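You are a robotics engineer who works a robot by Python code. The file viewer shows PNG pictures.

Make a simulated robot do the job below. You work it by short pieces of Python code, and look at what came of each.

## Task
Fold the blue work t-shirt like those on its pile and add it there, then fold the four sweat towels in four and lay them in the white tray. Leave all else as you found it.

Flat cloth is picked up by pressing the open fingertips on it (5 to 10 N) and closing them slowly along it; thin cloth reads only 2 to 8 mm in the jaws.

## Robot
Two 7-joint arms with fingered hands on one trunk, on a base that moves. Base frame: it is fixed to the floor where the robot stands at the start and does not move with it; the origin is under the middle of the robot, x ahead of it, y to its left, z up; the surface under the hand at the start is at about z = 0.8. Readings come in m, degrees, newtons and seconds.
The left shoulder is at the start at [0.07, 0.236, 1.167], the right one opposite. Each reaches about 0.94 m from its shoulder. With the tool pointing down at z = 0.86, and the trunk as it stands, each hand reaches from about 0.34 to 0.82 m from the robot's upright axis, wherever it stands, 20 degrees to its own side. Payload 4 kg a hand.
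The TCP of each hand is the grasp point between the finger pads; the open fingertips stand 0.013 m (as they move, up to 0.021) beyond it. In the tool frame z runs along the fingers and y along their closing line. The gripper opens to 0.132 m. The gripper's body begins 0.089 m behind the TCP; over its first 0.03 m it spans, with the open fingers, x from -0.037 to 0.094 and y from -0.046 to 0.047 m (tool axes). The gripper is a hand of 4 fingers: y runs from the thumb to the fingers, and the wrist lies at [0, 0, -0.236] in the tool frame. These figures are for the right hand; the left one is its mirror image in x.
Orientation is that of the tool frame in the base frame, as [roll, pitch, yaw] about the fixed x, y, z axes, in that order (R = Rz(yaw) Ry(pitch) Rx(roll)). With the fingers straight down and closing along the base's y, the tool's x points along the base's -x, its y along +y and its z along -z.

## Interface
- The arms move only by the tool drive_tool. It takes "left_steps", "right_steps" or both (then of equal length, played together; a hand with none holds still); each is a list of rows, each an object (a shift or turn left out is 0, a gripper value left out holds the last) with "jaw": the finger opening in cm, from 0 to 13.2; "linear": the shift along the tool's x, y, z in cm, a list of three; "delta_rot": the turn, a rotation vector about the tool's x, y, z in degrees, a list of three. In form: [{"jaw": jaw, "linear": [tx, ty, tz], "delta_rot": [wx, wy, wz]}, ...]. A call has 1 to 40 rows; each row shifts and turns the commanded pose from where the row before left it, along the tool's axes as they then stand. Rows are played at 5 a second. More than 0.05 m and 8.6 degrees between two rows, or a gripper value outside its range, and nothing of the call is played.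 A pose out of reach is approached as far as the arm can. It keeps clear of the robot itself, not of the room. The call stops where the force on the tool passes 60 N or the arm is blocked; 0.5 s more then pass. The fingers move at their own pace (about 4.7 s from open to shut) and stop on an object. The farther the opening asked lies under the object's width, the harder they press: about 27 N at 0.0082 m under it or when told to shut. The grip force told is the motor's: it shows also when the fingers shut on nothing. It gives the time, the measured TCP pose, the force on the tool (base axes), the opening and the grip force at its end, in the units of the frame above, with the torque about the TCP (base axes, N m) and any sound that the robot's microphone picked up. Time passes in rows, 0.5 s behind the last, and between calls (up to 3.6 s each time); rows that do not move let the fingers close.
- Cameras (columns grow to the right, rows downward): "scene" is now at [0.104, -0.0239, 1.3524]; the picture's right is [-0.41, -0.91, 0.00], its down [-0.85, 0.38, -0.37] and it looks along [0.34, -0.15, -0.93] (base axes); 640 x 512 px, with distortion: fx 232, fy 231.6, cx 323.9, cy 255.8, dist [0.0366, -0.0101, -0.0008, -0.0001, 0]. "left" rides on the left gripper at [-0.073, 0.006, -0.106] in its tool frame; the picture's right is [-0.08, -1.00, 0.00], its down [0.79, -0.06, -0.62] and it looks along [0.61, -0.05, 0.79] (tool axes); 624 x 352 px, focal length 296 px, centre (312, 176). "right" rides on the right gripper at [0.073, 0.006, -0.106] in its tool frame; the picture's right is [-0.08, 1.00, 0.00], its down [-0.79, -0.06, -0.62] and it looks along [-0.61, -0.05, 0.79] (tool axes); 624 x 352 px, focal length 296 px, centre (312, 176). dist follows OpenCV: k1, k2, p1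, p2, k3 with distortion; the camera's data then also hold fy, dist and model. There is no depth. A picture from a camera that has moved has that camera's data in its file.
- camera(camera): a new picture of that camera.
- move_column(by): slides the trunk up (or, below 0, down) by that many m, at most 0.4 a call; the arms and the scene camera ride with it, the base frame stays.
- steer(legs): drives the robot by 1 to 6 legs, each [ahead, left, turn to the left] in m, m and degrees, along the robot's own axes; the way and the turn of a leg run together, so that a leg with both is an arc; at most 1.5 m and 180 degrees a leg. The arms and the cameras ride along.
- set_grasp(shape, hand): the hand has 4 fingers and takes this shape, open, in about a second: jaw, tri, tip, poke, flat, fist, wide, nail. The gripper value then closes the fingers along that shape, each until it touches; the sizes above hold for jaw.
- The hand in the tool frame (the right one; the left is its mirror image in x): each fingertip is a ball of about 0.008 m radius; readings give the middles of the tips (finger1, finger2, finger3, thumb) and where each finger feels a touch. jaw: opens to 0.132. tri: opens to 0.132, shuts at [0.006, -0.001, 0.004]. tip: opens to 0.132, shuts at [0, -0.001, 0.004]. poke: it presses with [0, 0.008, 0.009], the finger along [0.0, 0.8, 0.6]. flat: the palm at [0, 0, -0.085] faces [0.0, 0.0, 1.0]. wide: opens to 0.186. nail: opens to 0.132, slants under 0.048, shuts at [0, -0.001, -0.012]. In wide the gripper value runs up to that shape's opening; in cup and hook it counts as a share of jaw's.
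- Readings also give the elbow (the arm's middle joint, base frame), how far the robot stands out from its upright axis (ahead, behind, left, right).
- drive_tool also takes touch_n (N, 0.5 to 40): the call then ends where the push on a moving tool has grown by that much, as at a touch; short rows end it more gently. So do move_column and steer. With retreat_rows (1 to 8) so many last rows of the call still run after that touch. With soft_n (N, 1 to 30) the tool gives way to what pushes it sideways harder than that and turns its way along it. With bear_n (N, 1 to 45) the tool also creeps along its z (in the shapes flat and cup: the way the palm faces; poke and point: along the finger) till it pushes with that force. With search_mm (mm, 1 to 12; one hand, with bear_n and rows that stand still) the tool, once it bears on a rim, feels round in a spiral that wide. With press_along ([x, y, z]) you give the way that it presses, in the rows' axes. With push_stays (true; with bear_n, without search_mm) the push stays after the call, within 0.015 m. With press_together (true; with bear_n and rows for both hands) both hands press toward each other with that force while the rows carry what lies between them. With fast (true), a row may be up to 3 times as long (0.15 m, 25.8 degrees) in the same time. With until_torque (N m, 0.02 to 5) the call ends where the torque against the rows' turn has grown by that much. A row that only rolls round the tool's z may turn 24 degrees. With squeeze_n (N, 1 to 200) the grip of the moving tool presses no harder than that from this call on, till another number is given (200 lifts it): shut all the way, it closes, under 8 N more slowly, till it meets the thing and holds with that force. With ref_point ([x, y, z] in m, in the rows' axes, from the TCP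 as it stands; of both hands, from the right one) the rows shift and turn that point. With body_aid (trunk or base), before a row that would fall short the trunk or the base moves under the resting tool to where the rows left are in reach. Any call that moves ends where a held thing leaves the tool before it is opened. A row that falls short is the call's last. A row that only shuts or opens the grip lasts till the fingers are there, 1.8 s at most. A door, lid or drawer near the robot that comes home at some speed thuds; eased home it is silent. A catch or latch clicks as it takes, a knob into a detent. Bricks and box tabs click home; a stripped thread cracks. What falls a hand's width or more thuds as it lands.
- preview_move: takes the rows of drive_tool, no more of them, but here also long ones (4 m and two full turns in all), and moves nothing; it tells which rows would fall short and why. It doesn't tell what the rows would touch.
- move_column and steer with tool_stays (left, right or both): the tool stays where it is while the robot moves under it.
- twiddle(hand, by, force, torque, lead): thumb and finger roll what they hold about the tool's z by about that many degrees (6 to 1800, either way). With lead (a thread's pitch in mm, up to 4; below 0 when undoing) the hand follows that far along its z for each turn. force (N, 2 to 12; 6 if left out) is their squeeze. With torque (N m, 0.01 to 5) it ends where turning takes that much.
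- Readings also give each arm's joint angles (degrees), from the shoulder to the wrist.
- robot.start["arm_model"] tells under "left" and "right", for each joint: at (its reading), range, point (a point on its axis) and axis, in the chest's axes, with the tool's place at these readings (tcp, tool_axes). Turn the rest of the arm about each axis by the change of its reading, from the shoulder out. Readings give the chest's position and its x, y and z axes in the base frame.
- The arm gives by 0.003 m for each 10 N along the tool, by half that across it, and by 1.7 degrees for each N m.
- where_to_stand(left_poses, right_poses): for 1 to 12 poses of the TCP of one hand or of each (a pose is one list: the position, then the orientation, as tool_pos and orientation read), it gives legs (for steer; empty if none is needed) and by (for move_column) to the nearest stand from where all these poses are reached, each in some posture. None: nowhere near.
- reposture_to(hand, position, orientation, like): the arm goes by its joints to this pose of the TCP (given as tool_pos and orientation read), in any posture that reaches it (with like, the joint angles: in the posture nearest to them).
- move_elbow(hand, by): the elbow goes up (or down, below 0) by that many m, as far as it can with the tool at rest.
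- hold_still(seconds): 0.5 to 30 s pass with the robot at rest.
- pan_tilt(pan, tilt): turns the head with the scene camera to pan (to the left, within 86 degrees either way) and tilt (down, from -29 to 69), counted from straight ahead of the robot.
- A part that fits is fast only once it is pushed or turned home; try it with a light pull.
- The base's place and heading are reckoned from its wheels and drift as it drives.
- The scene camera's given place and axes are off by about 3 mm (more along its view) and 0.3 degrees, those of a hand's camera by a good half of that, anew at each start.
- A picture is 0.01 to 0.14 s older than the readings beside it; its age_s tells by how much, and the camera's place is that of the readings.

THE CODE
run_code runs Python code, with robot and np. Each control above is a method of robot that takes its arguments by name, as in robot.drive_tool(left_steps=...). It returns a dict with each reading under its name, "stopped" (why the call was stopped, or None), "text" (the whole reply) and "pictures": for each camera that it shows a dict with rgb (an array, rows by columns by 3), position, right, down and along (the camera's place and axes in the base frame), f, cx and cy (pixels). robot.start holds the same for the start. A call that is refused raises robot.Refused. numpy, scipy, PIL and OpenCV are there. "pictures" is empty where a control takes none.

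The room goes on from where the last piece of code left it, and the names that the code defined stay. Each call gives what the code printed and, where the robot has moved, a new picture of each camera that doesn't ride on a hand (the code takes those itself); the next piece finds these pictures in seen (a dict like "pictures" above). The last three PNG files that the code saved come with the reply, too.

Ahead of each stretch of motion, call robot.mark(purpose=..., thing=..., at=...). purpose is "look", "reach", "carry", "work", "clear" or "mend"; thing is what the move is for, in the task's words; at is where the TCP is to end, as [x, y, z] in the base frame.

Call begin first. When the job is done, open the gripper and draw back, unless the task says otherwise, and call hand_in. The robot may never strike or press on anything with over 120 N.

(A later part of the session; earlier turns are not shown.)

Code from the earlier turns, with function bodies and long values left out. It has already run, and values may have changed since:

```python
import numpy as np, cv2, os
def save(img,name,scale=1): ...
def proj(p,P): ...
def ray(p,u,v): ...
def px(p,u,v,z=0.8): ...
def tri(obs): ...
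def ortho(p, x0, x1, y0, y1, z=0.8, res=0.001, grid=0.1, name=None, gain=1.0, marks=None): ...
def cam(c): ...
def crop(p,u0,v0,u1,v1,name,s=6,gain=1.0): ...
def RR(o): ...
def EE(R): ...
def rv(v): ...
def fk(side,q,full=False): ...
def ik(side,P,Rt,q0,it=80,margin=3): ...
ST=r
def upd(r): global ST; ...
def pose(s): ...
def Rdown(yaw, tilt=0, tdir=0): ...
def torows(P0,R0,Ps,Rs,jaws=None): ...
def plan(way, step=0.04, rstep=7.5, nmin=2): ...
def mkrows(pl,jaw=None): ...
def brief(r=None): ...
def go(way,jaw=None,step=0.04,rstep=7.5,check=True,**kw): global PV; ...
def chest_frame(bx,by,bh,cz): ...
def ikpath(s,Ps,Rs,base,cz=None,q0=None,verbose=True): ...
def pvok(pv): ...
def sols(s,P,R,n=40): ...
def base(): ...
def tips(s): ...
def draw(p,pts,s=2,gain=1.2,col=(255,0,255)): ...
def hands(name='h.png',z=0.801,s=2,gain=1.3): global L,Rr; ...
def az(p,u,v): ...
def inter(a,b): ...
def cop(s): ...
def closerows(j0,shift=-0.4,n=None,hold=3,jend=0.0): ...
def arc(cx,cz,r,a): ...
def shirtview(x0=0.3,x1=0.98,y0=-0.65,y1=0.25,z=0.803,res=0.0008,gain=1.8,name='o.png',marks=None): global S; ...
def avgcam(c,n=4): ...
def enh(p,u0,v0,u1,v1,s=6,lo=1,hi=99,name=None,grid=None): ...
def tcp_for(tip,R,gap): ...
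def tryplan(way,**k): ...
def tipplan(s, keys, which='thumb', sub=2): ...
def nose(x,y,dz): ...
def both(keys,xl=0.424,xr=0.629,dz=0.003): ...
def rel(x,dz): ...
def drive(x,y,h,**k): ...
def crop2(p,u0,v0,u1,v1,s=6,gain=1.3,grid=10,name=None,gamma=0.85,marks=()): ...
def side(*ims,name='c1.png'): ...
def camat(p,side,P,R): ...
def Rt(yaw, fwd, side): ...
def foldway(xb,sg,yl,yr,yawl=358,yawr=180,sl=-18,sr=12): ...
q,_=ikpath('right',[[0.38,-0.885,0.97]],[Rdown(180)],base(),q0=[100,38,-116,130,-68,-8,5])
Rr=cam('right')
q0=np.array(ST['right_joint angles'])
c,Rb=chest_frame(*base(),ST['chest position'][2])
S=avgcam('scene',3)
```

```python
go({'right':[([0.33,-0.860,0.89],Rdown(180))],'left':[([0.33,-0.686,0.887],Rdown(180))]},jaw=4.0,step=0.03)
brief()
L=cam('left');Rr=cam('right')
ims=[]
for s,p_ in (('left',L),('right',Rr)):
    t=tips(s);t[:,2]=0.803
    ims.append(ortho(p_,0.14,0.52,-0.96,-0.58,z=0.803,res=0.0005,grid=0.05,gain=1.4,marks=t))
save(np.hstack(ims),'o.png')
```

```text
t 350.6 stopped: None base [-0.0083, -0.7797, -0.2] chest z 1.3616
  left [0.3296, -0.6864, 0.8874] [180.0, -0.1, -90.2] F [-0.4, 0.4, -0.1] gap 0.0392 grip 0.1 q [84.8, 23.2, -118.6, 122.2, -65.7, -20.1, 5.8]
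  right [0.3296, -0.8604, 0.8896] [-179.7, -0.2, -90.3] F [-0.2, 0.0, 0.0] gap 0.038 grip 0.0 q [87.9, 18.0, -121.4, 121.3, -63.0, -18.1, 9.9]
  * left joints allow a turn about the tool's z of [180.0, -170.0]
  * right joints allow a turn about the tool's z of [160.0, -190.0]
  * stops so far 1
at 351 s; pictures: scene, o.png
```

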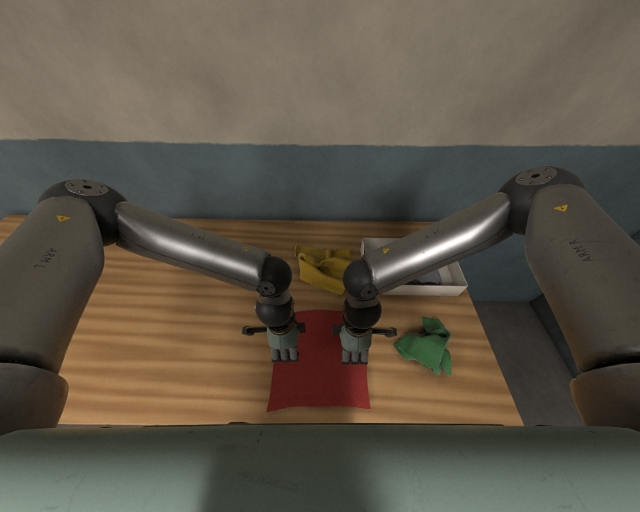

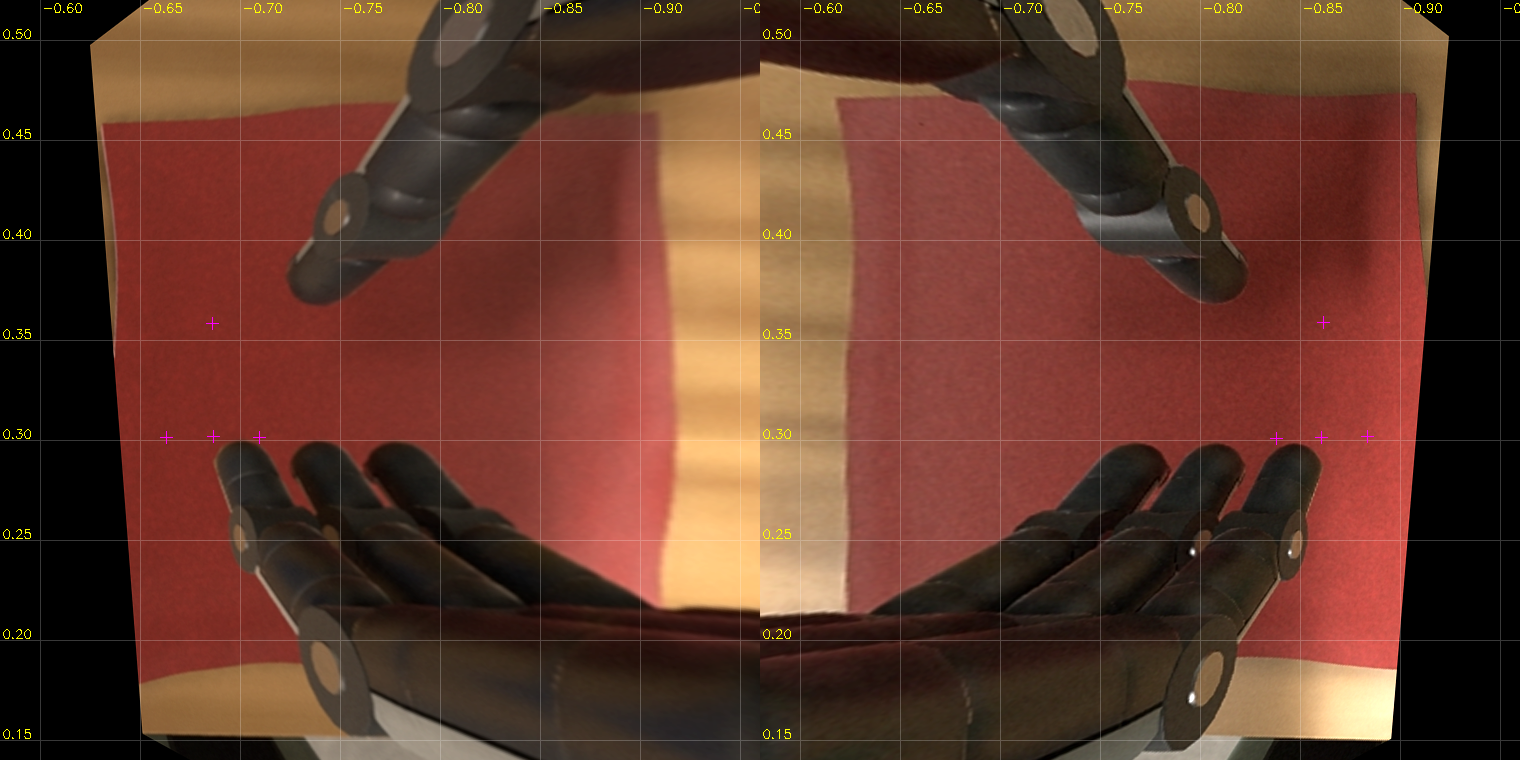

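```python
go({'right':[([0.328,-0.861,0.823],None)],'left':[([0.321,-0.688,0.820],None)]},step=0.02)
robot.mark(purpose='work',thing='red sweat towel (first fold)',at=[0.42,-0.86,0.835])
rows=[{}]*5+closerows(3.9,0)
upd(robot.drive_tool(left_steps=rows,right_steps=rows,bear_n=7,squeeze_n=10))
brief();print(ST['left_fingertips'],ST['right_fingertips'])
hands(z=None,gain=1.6)
```

```text
t 357.5 stopped: None base [-0.0084, -0.7797, -0.2] chest z 1.3608
  left [0.321, -0.6882, 0.814] [179.9, -0.2, -90.2] F [-0.9, 0.9, 8.0] gap 0.011 grip 10.7 q [76.7, 21.0, -123.4, 113.1, -58.2, -25.7, -1.7]
  right [0.3277, -0.8603, 0.8158] [180.0, -0.1, -90.2] F [-0.8, 0.1, 6.5] gap 0.0142 grip 9.7 q [79.2, 16.6, -125.6, 111.4, -56.7, -23.2, 1.4]
  * left_mean force [-0.91, 0.42, 5.99]
  * right_mean force [-0.96, -0.16, 5.62]
  * left joints allow a turn about the tool's z of [180.0, -180.0]
  * right joints allow a turn about the tool's z of [180.0, -180.0]
  * stops so far 1
[[-0.0227, 0.0114, 0.0043], [-0.0008, 0.0146, 0.0043], [0.0228, 0.0099, 0.004], [-0.0006, -0.009, 0.0009]] [[0.0228, 0.0106, 0.0031], [0.0002, 0.0123, 0.0035], [-0.0233, 0.0106, 0.0029], [-0.0004, -0.0096, 0.0004]]
at 358 s; pictures: scene, h.png
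```

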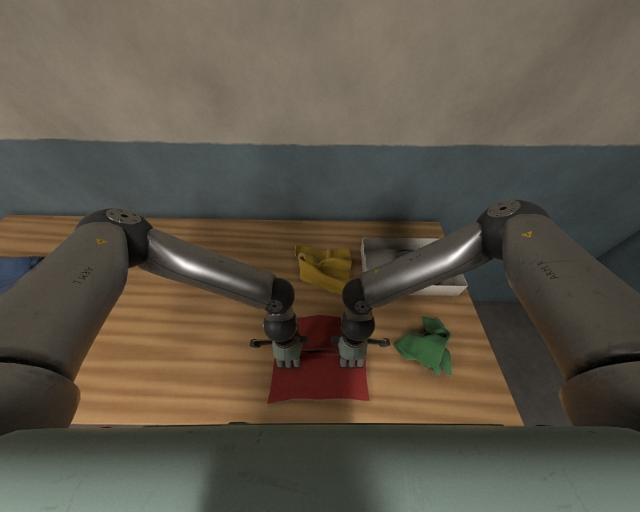

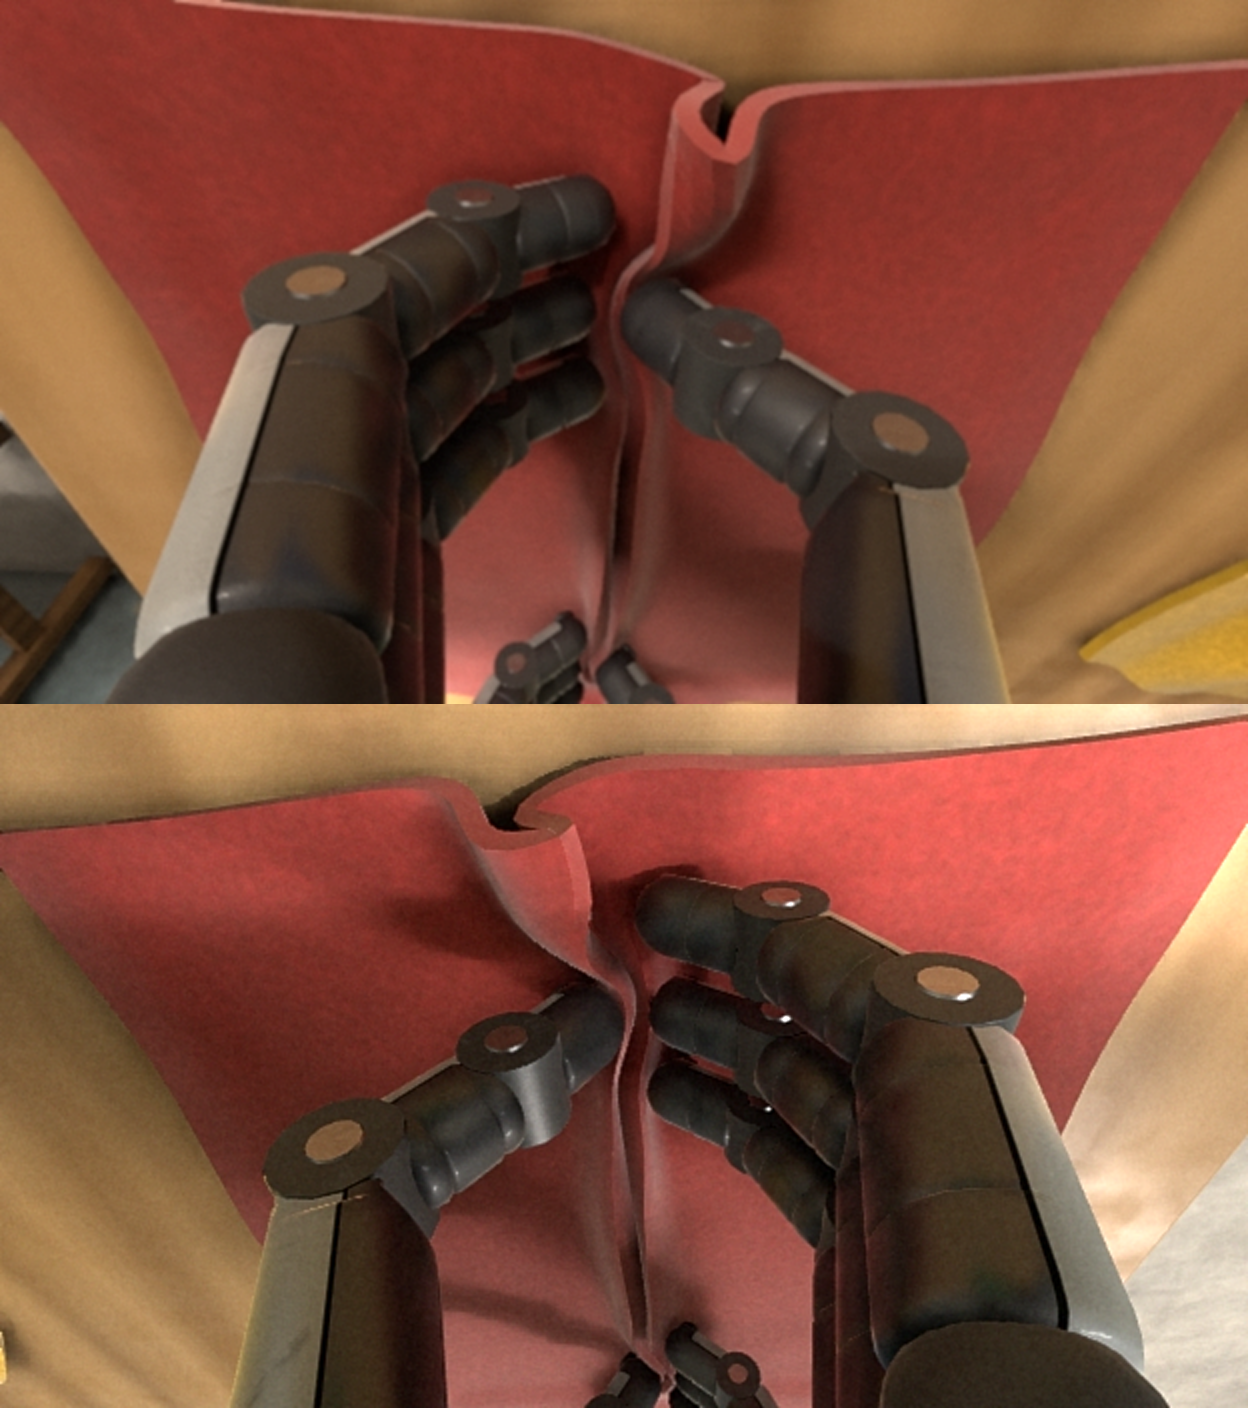

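```python
way={'left':[([0.319,-0.688,0.87],None),([0.305,-0.688,0.925],None),([0.292,-0.688,0.955],None)],'right':[([0.326,-0.860,0.873],None),([0.312,-0.860,0.928],None),([0.299,-0.860,0.958],None)]}
go(way,step=0.02)
brief()
hands(z=None,gain=1.6);S=cam('scene')
```

```text
t 359.8 stopped: None base [-0.0084, -0.7797, -0.2] chest z 1.3482
  left [0.2921, -0.6886, 0.9526] [-179.9, 0.2, -90.1] F [-0.1, -1.5, -0.2] gap 0.004 grip 10.3 q [93.7, 21.7, -113.4, 136.6, -72.2, -13.5, 22.1]
  right [0.2996, -0.8608, 0.9559] [-179.9, 0.0, -90.3] F [-0.2, 1.8, 0.2] gap 0.0042 grip 9.8 q [95.9, 18.8, -114.1, 134.5, -70.0, -11.4, 22.7]
  * left joints allow a turn about the tool's z of [190.0, -150.0]
  * right joints allow a turn about the tool's z of [150.0, -190.0]
  * stops so far 1
at 361 s; pictures: scene, h.png
```

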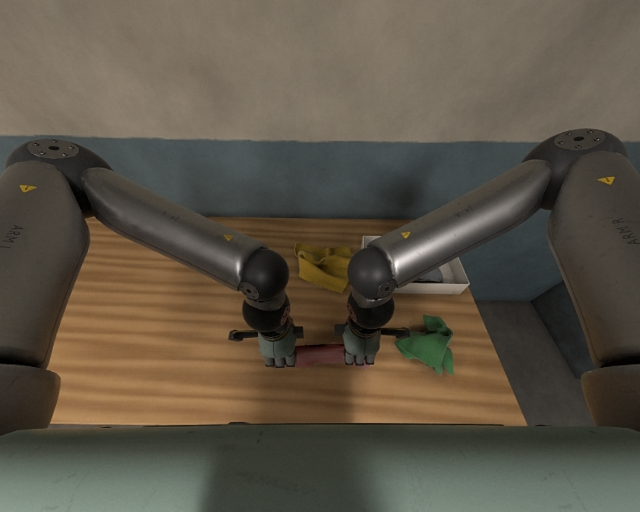

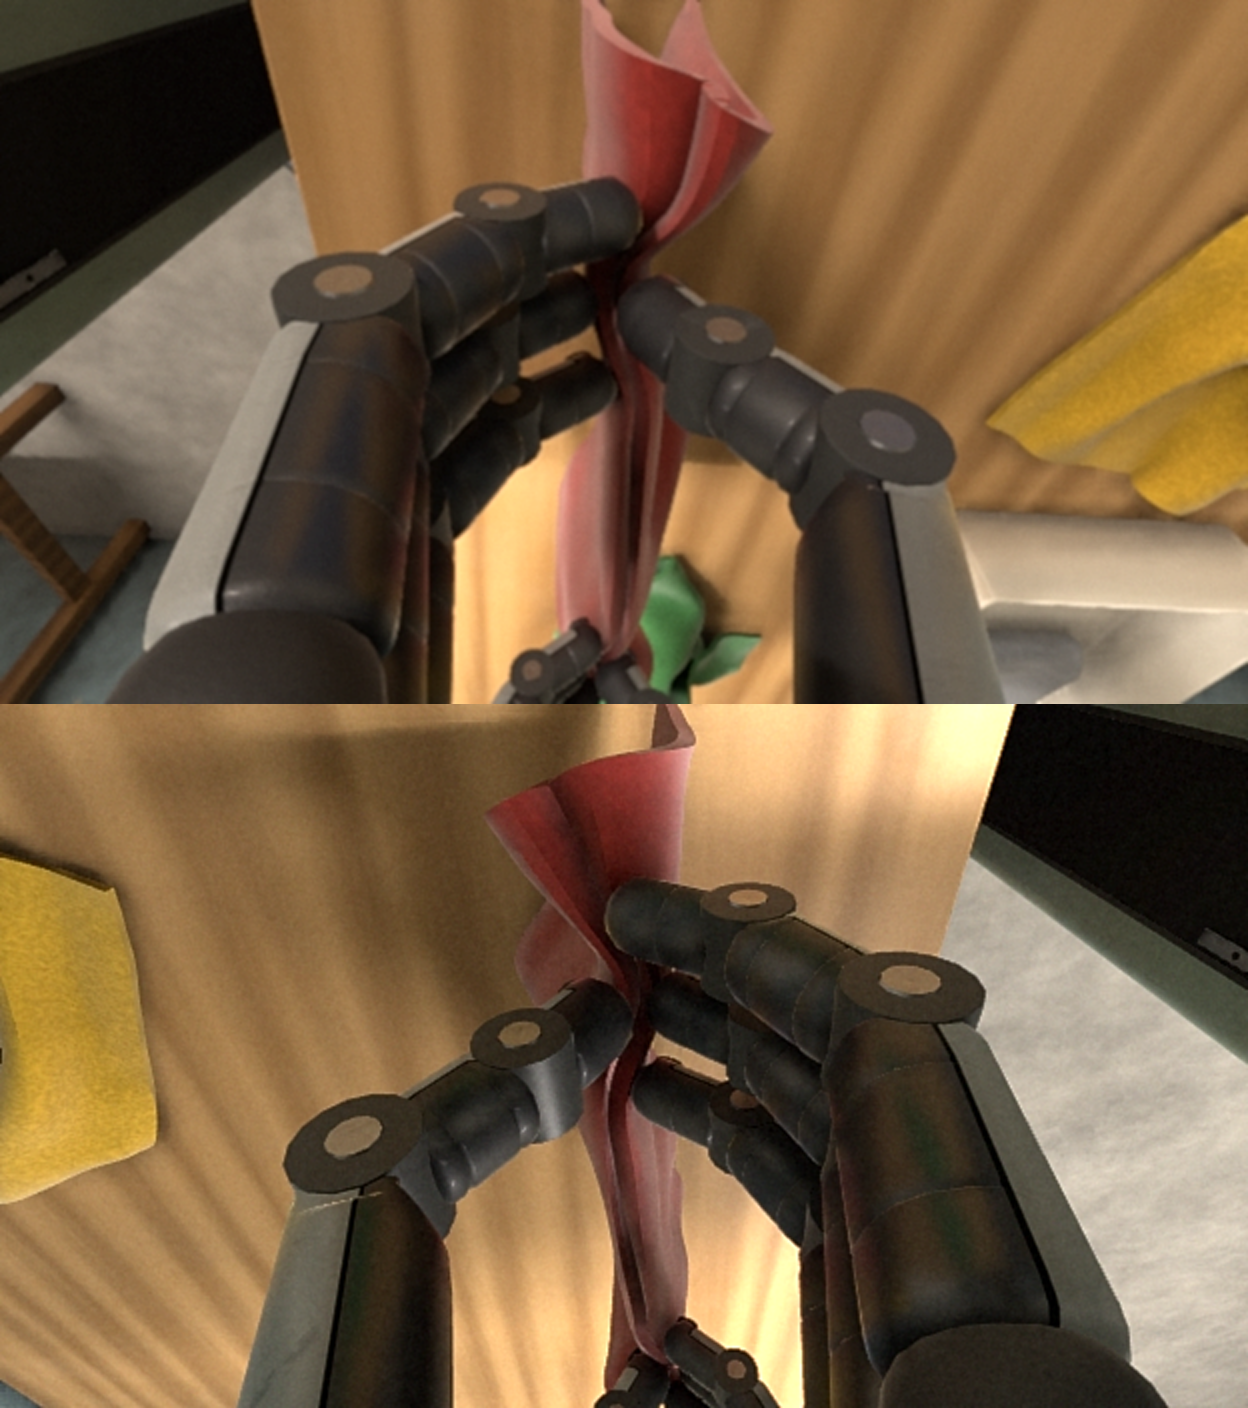

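```python
K=[(0.308,0.943,-2),(0.348,0.930,-10),(0.392,0.901,-22),(0.424,0.862,-34),(0.440,0.832,-42)]
way={'left':[([x,-0.690,z],Rt(180,f,0)) for x,z,f in K],'right':[([x+0.007,-0.859,z+0.003],Rt(180,f,0)) for x,z,f in K]}
go(way,step=0.02,rstep=5)
brief()
hands(z=None,gain=1.6);shirtview(0.2,0.6,-1.0,-0.55,res=0.0005,gain=1.5);
```

```text
PREVIEW: left hand would fall short: row 11 (row 11: joint 3 at its end (1 is at the shoulder); short by 0.005 m and 1.0 degrees; the last pose is in reach with the trunk moved by -0.05 m; with body_aid the robot looks for a place from which the rows are in reach)
right hand would fall short: row 10 (row 10: the arm would meet the other arm; short by 0.02 m and 5.0 degrees; the last pose is in reach with the trunk moved by -0.1 m; with body_aid the robot looks for a place from which the rows are in reach)
left fingertips at the last pose, as now bent (base frame): [[0.433, -0.667, 0.833], [0.426, -0.69, 0.835], [0.431, -0.713, 0.834], [0.445, -0.69, 0.824]]
right fingertips at the last pose, as now bent (base frame): [[0.441, -0.881, 0.835], [0.434, -0.858, 0.837], [0.439, -0.835, 0.836], [0.452, -0.858, 0.827]]
Traceback (most recent call last):
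  File "code127", line 3, in <module>
    go(way,step=0.02,rstep=5)
    ~~^^^^^^^^^^^^^^^^^^^^^^^
  File "code7", line 69, in go
    if not pvok(pv): print('PREVIEW:',pv['text']);raise RuntimeError('preview')
                                                  ^^^^^^^^^^^^^^^^^^^^^^^^^^^^^
RuntimeError: preview
at 362 s; pictures: scene
```

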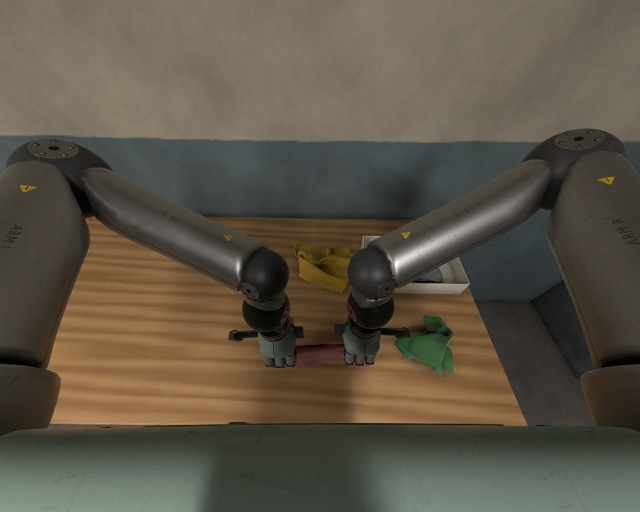

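```python
for fm,sd in ((42,8),(42,14),(36,8),(36,0),(32,6)):
    way={'left':[([x,-0.690,z],Rt(180,f*fm/42,f*sd/42)) for x,z,f in K],'right':[([x+0.007,-0.859,z+0.003],Rt(180,f*fm/42,-f*sd/42)) for x,z,f in K]}
    # add the withdrawal
    way['left'].append(([0.46,-0.690,0.85],Rt(180,-fm,-sd)));way['right'].append(([0.467,-0.859,0.853],Rt(180,-fm,sd)))
    print(fm,sd);tryplan(way,step=0.02,rstep=5)
```

```text
42 8
13 [('left hand would fall short', 'row 12 (row 12: joint 3 at its end (1 is at the shoulder); short by 0.006 m and 0.0 degrees; another posture of the arm reaches the last pose; with body_aid the robot looks for a place from which the rows are in reach)'), ('right hand would fall short', 'row 12 (row 12: joint 3 at its end (1 is at the shoulder); short by 0.019 m and 0.0 degrees; the last pose is in reach with the trunk moved by -0.05 m; with body_aid the robot looks for a place from which the rows are in reach)')]
42 14
13 every row is in reach
36 8
13 every row is in reach
36 0
13 every row is in reach
32 6
13 every row is in reach
at 362 s; pictures: scene
```

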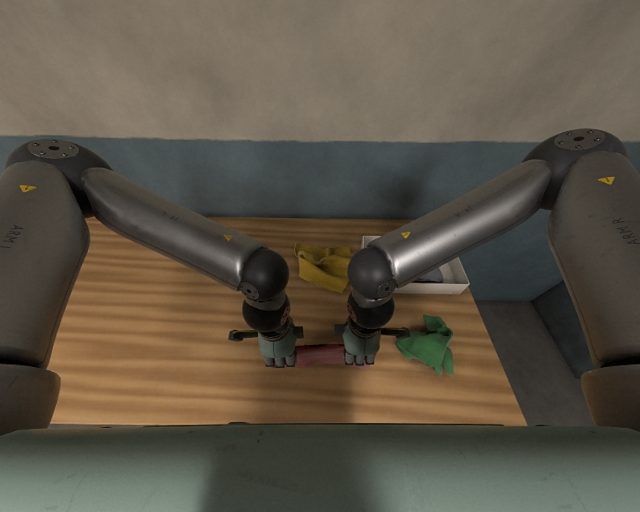

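```python
fm,sd=34,5
way={'left':[([x,-0.690,z],Rt(180,f*fm/42,f*sd/42)) for x,z,f in K],'right':[([x+0.007,-0.859,z+0.003],Rt(180,f*fm/42,-f*sd/42)) for x,z,f in K]}
go(way,step=0.02,rstep=5)
brief()
hands(z=None,gain=1.6);shirtview(0.2,0.6,-1.0,-0.55,res=0.0005,gain=1.5);
```

```text
t 364.5 stopped: None base [-0.0083, -0.7797, -0.2] chest z 1.3588
  left [0.4398, -0.6904, 0.8314] [146.1, -4.9, -88.7] F [-0.2, 0.5, 0.1] gap 0.0022 grip 9.5 q [77.8, 4.4, -126.9, 54.2, -69.1, 40.7, -40.5]
  right [0.4469, -0.8581, 0.8347] [146.2, 4.9, -91.5] F [0.0, 0.0, 0.0] gap 0.0024 grip 9.8 q [78.6, 0.9, -130.0, 51.6, -67.1, 44.6, -38.7]
  * left joints allow a turn about the tool's z of [150.0, -220.0]
  * right joints allow a turn about the tool's z of [220.0, -150.0]
  * stops so far 1
at 364 s; pictures: scene, h.png, o.png
```

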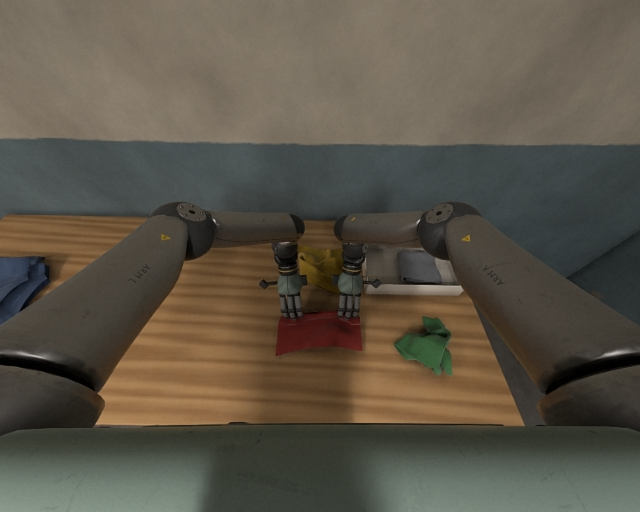

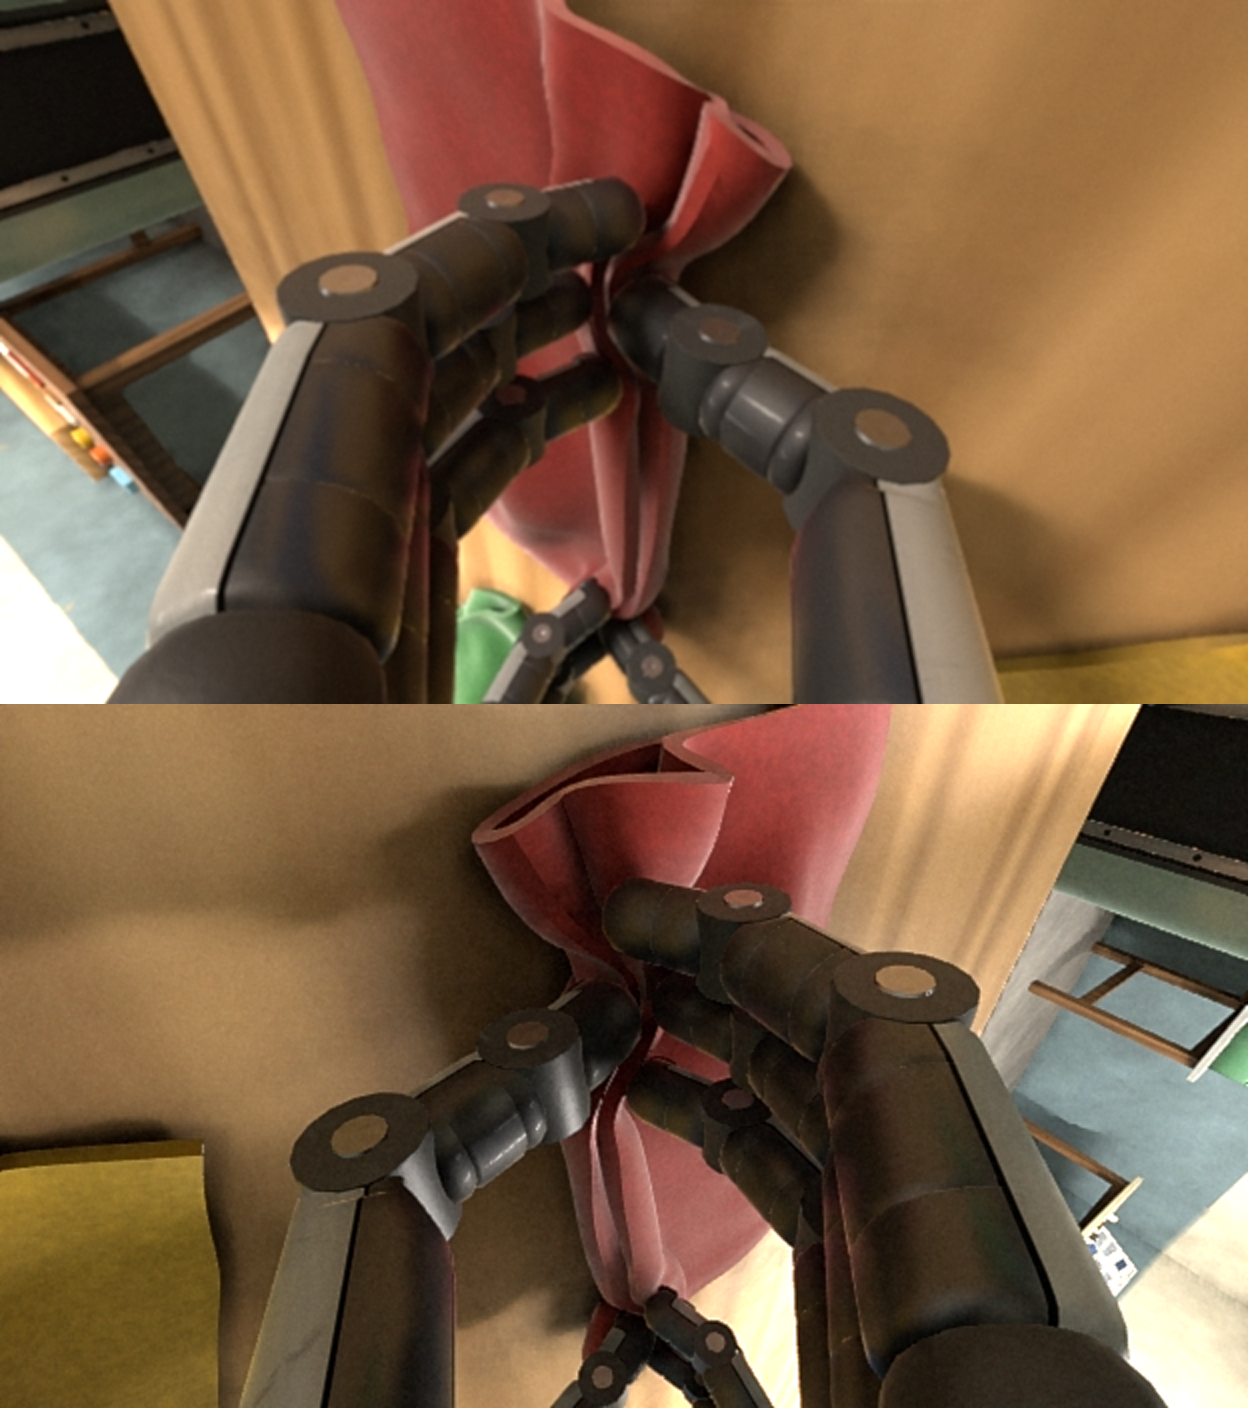

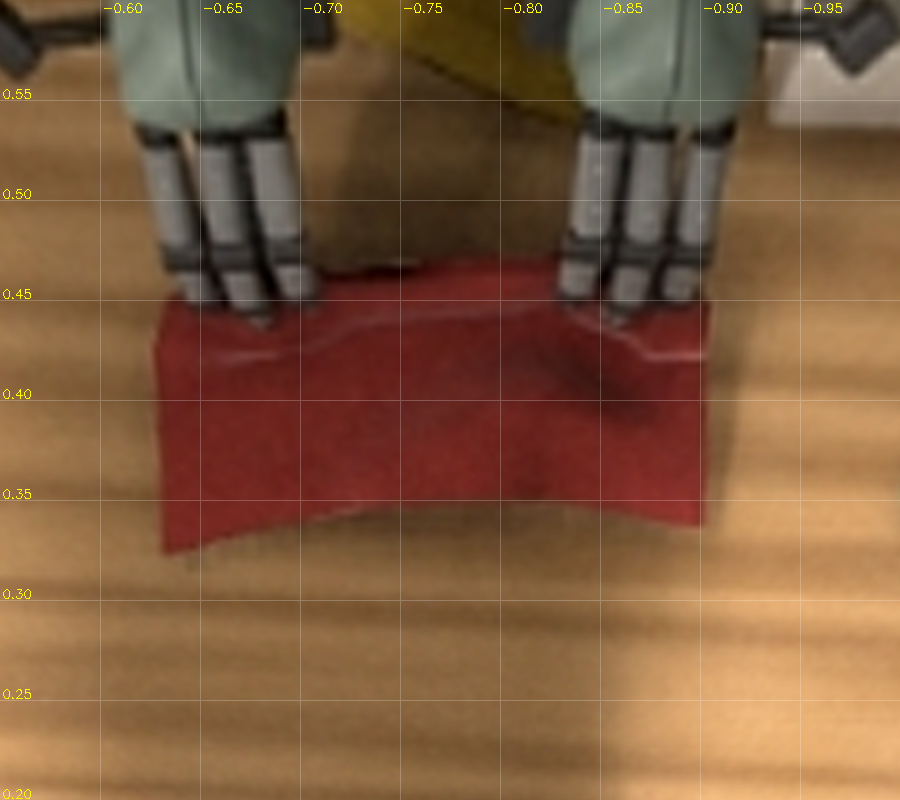

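```python
tl=tips('left')[3];tr=tips('right')[3]
Rl=pose('left')[1];Rq=pose('right')[1]
def rel(t,R,R2): return [(t+[0.008,0,-0.002],1.0,R),(t+[0.018,0,-0.002],2.6,R),(t+[0.034,0,0.008],3.8,R),(t+[0.04,0,0.06],4.2,R2)]
rl=tipplan('left',rel(tl,Rl,Rt(180,-20,-5)),'thumb',sub=3)
rr=tipplan('right',rel(tr,Rq,Rt(180,-20,5)),'thumb',sub=3)
robot.mark(purpose='clear',thing='red sweat towel',at=[0.465,-0.858,0.90])
pv=robot.preview_move(left_steps=rl,right_steps=rr);print(pv['text'].split('\n')[0]);assert pvok(pv)
upd(robot.drive_tool(left_steps=rl,right_steps=rr))
brief()
hands(z=None,gain=1.6);shirtview(0.2,0.6,-1.0,-0.55,res=0.0005,gain=1.9);
```

```text
every row is in reach
t 367.5 stopped: None base [-0.0083, -0.7797, -0.2] chest z 1.3587
  left [0.4569, -0.6896, 0.8998] [159.7, -4.7, -88.7] F [-0.1, 0.6, 0.0] gap 0.04 grip 0.1 q [86.6, 18.6, -115.4, 82.1, -67.7, 20.6, -26.0]
  right [0.4651, -0.8589, 0.905] [159.7, 4.5, -90.5] F [0.3, -0.2, -0.2] gap 0.0412 grip 0.2 q [88.3, 14.7, -117.6, 79.3, -66.6, 23.6, -25.6]
  * left joints allow a turn about the tool's z of [160.0, -200.0]
  * right joints allow a turn about the tool's z of [200.0, -160.0]
  * stops so far 1
at 368 s; pictures: scene, h.png, o.png
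```

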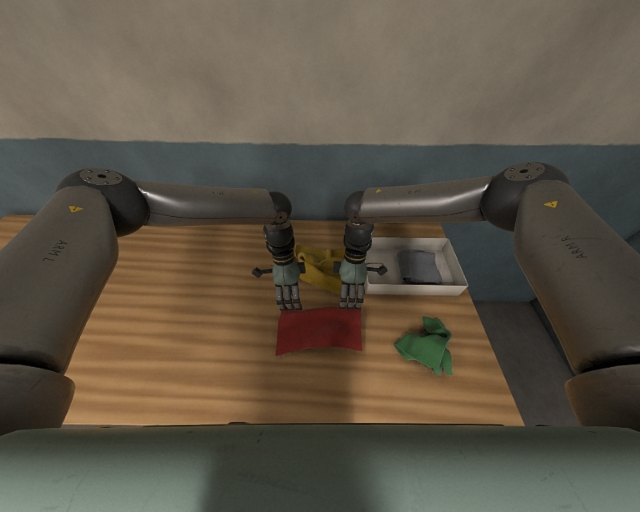

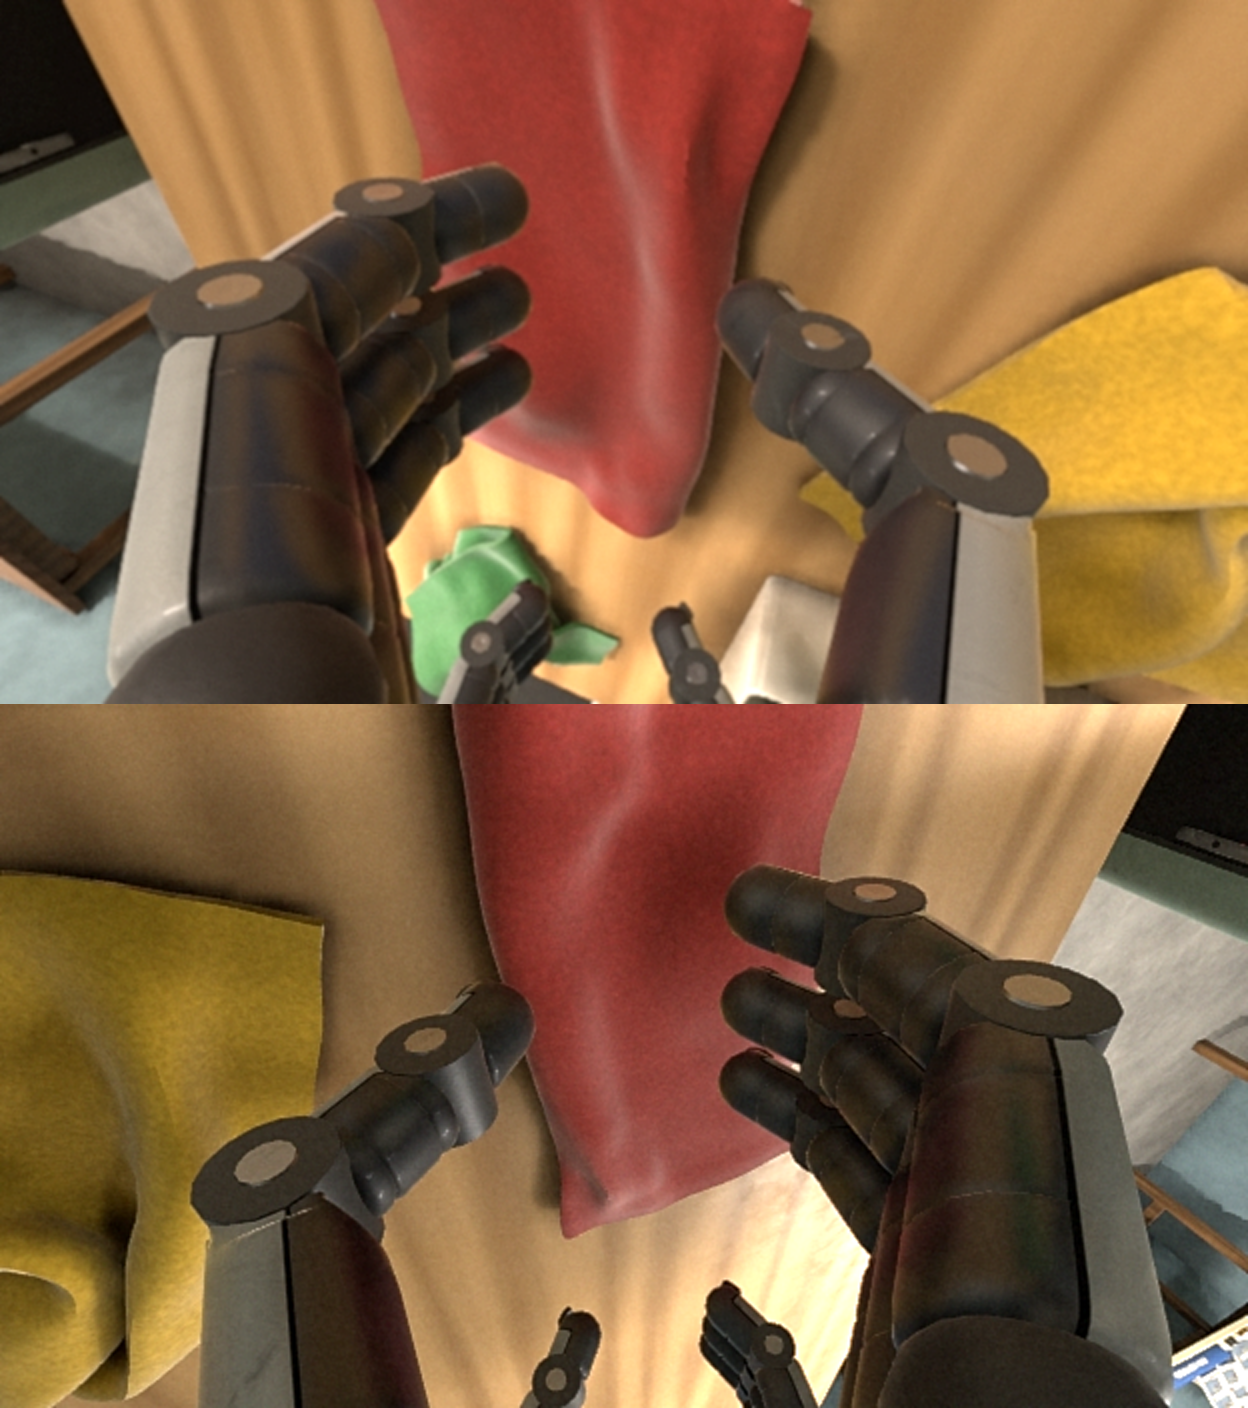

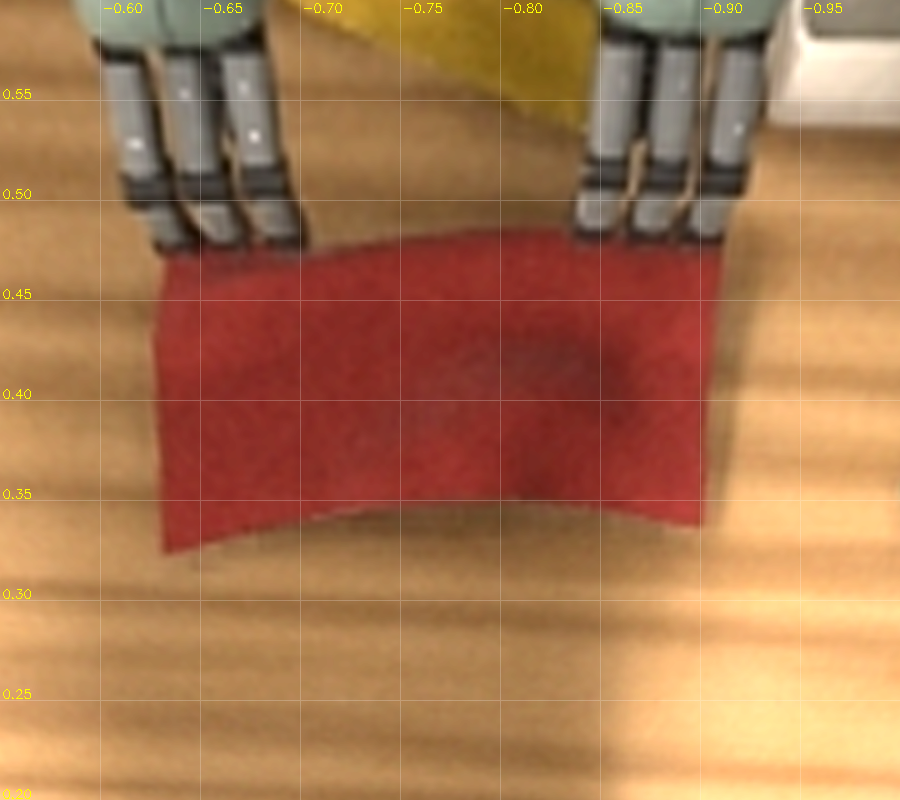

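```python
robot.mark(purpose='reach',thing='red sweat towel (middle)',at=[0.405,-0.768,0.83])
way={'right':[([0.41,-0.83,0.915],Rdown(140,8,180)),([0.335,-0.772,0.87],Rdown(93))],'left':[([0.50,-0.62,0.94],Rdown(182,8,180)),([0.58,-0.55,0.95],Rdown(185))]}
go(way,jaw={'right':4.8,'left':4.5},rstep=8)
brief()
hands(z=None,gain=1.6);shirtview(0.2,0.6,-1.0,-0.55,res=0.0005,gain=1.9);
```

```text
t 371.1 stopped: None base [-0.0083, -0.7797, -0.2] chest z 1.3568
  left [0.58, -0.5506, 0.9503] [-180.0, -0.2, -85.4] F [-0.1, 0.3, 0.0] gap 0.0438 grip 0.0 q [97.0, 31.7, -119.8, 83.4, -64.4, 8.8, -33.2]
  right [0.3354, -0.7706, 0.8701] [179.6, 0.1, -177.1] F [-0.1, 0.1, 0.1] gap 0.0472 grip 0.0 q [79.6, 6.5, -112.8, 108.3, -69.8, -17.6, 97.8]
  * left joints allow a turn about the tool's z of [150.0, -210.0]
  * right joints allow a turn about the tool's z of [70.0, -290.0]
  * stops so far 1
at 371 s; pictures: scene, h.png, o.png
```

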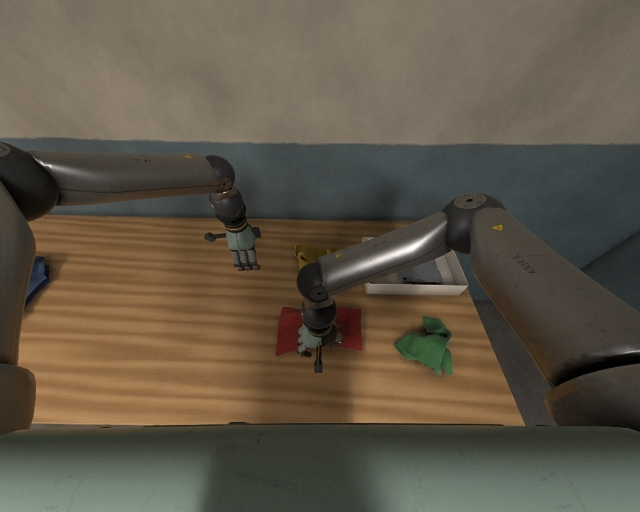

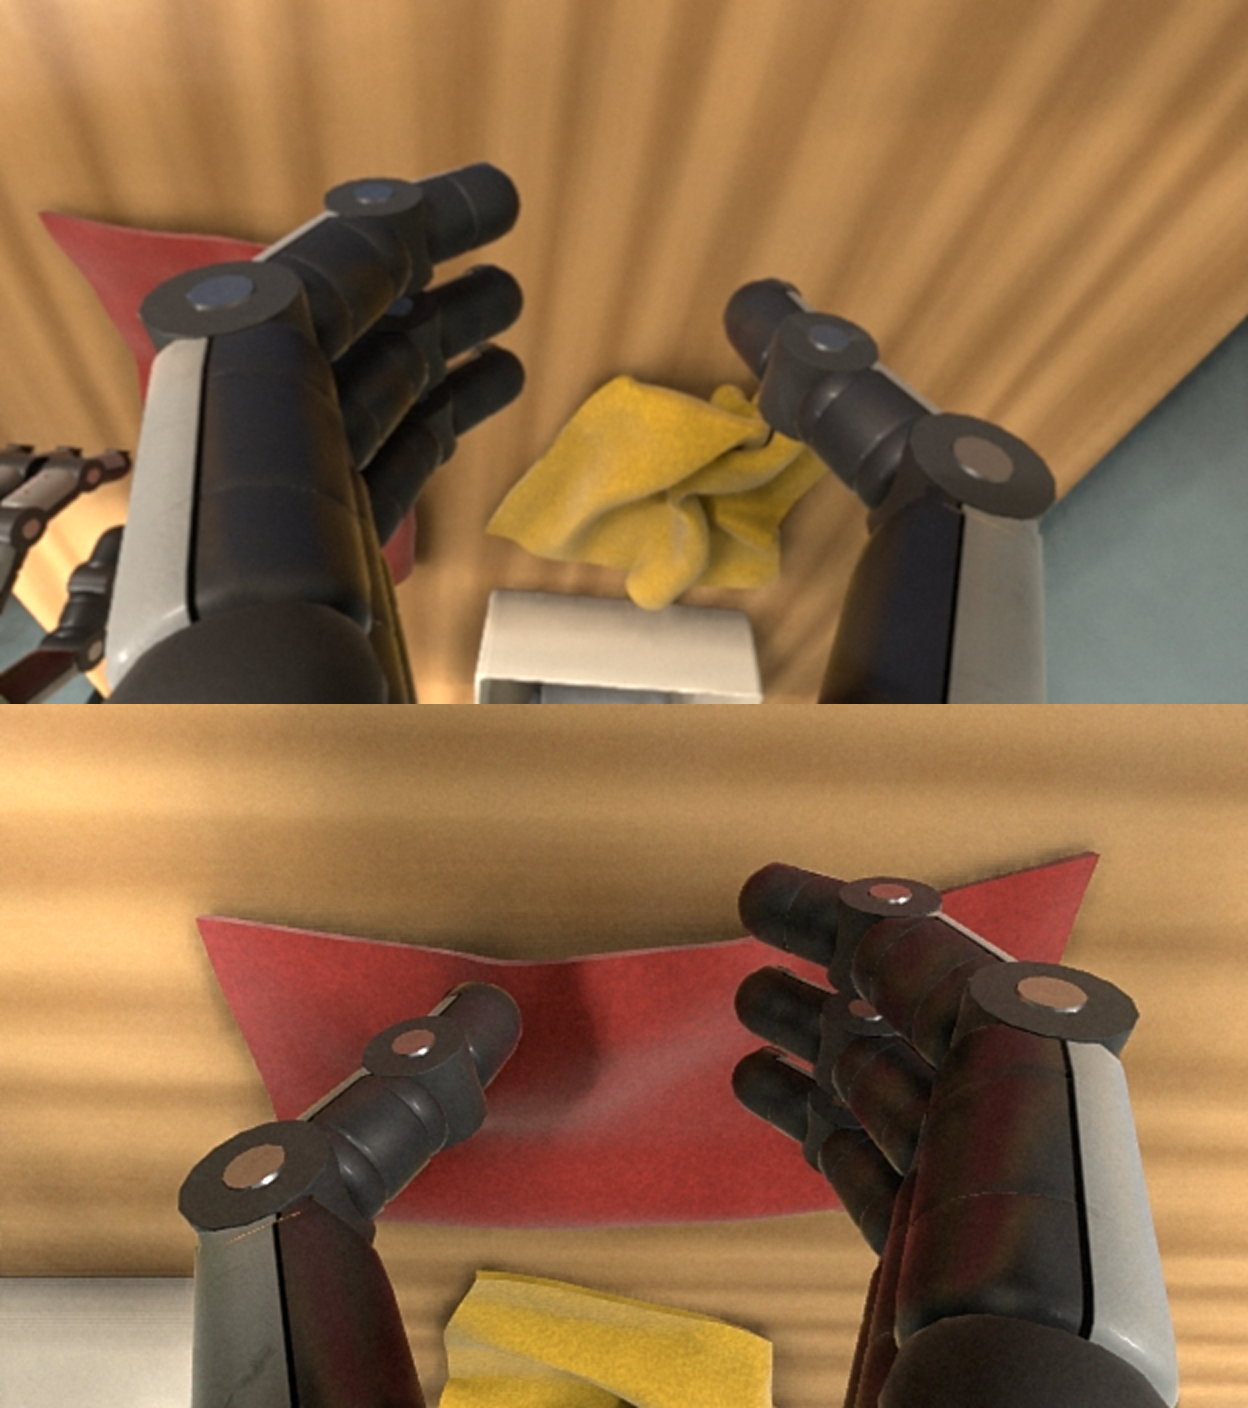

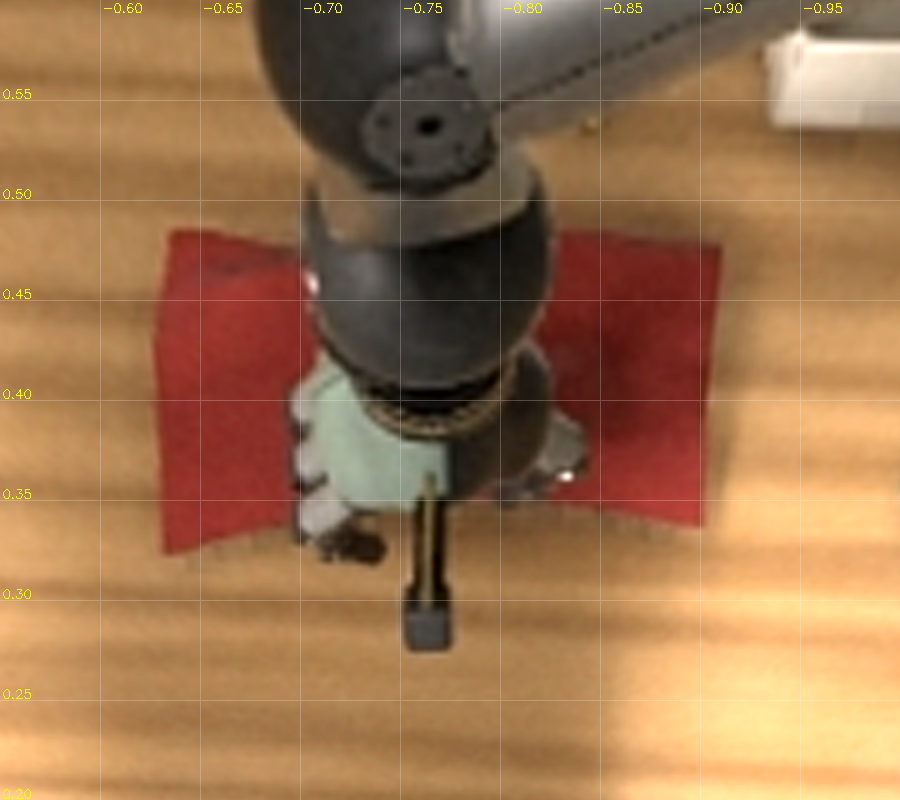

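```python
Sp=seen['scene'];print(Sp['position'])
print(px(Rr,255,128,0.803),px(Rr,255,128,0.82),px(Rr,255,128,0.83),px(Rr,99,107,0.803),px(Rr,549,75,0.803))
print(px(S,*proj(S,[0.35,-0.81,0.803]),0.82))
Rr=avgcam('right',4);L=avgcam('left',4)
crop2(Rr,80,60,420,280,s=3,gain=2.4,grid=20,name='r.png',gamma=1.0)
crop2(L,0,90,160,200,s=7,gain=1.8,grid=20,name='l.png',gamma=1.0);
```

```text
[ 0.1215 -0.7814  1.5611]
[ 0.35614437 -0.80876351  0.803     ] [ 0.34687354 -0.80495438  0.82      ] [ 0.3414201  -0.80271371  0.83      ] [ 0.33842526 -0.90374364  0.803     ] [ 0.32643802 -0.63085392  0.803     ]
[ 0.34487939 -0.80940145  0.82      ]
at 371 s; pictures: r.png, l.png
```

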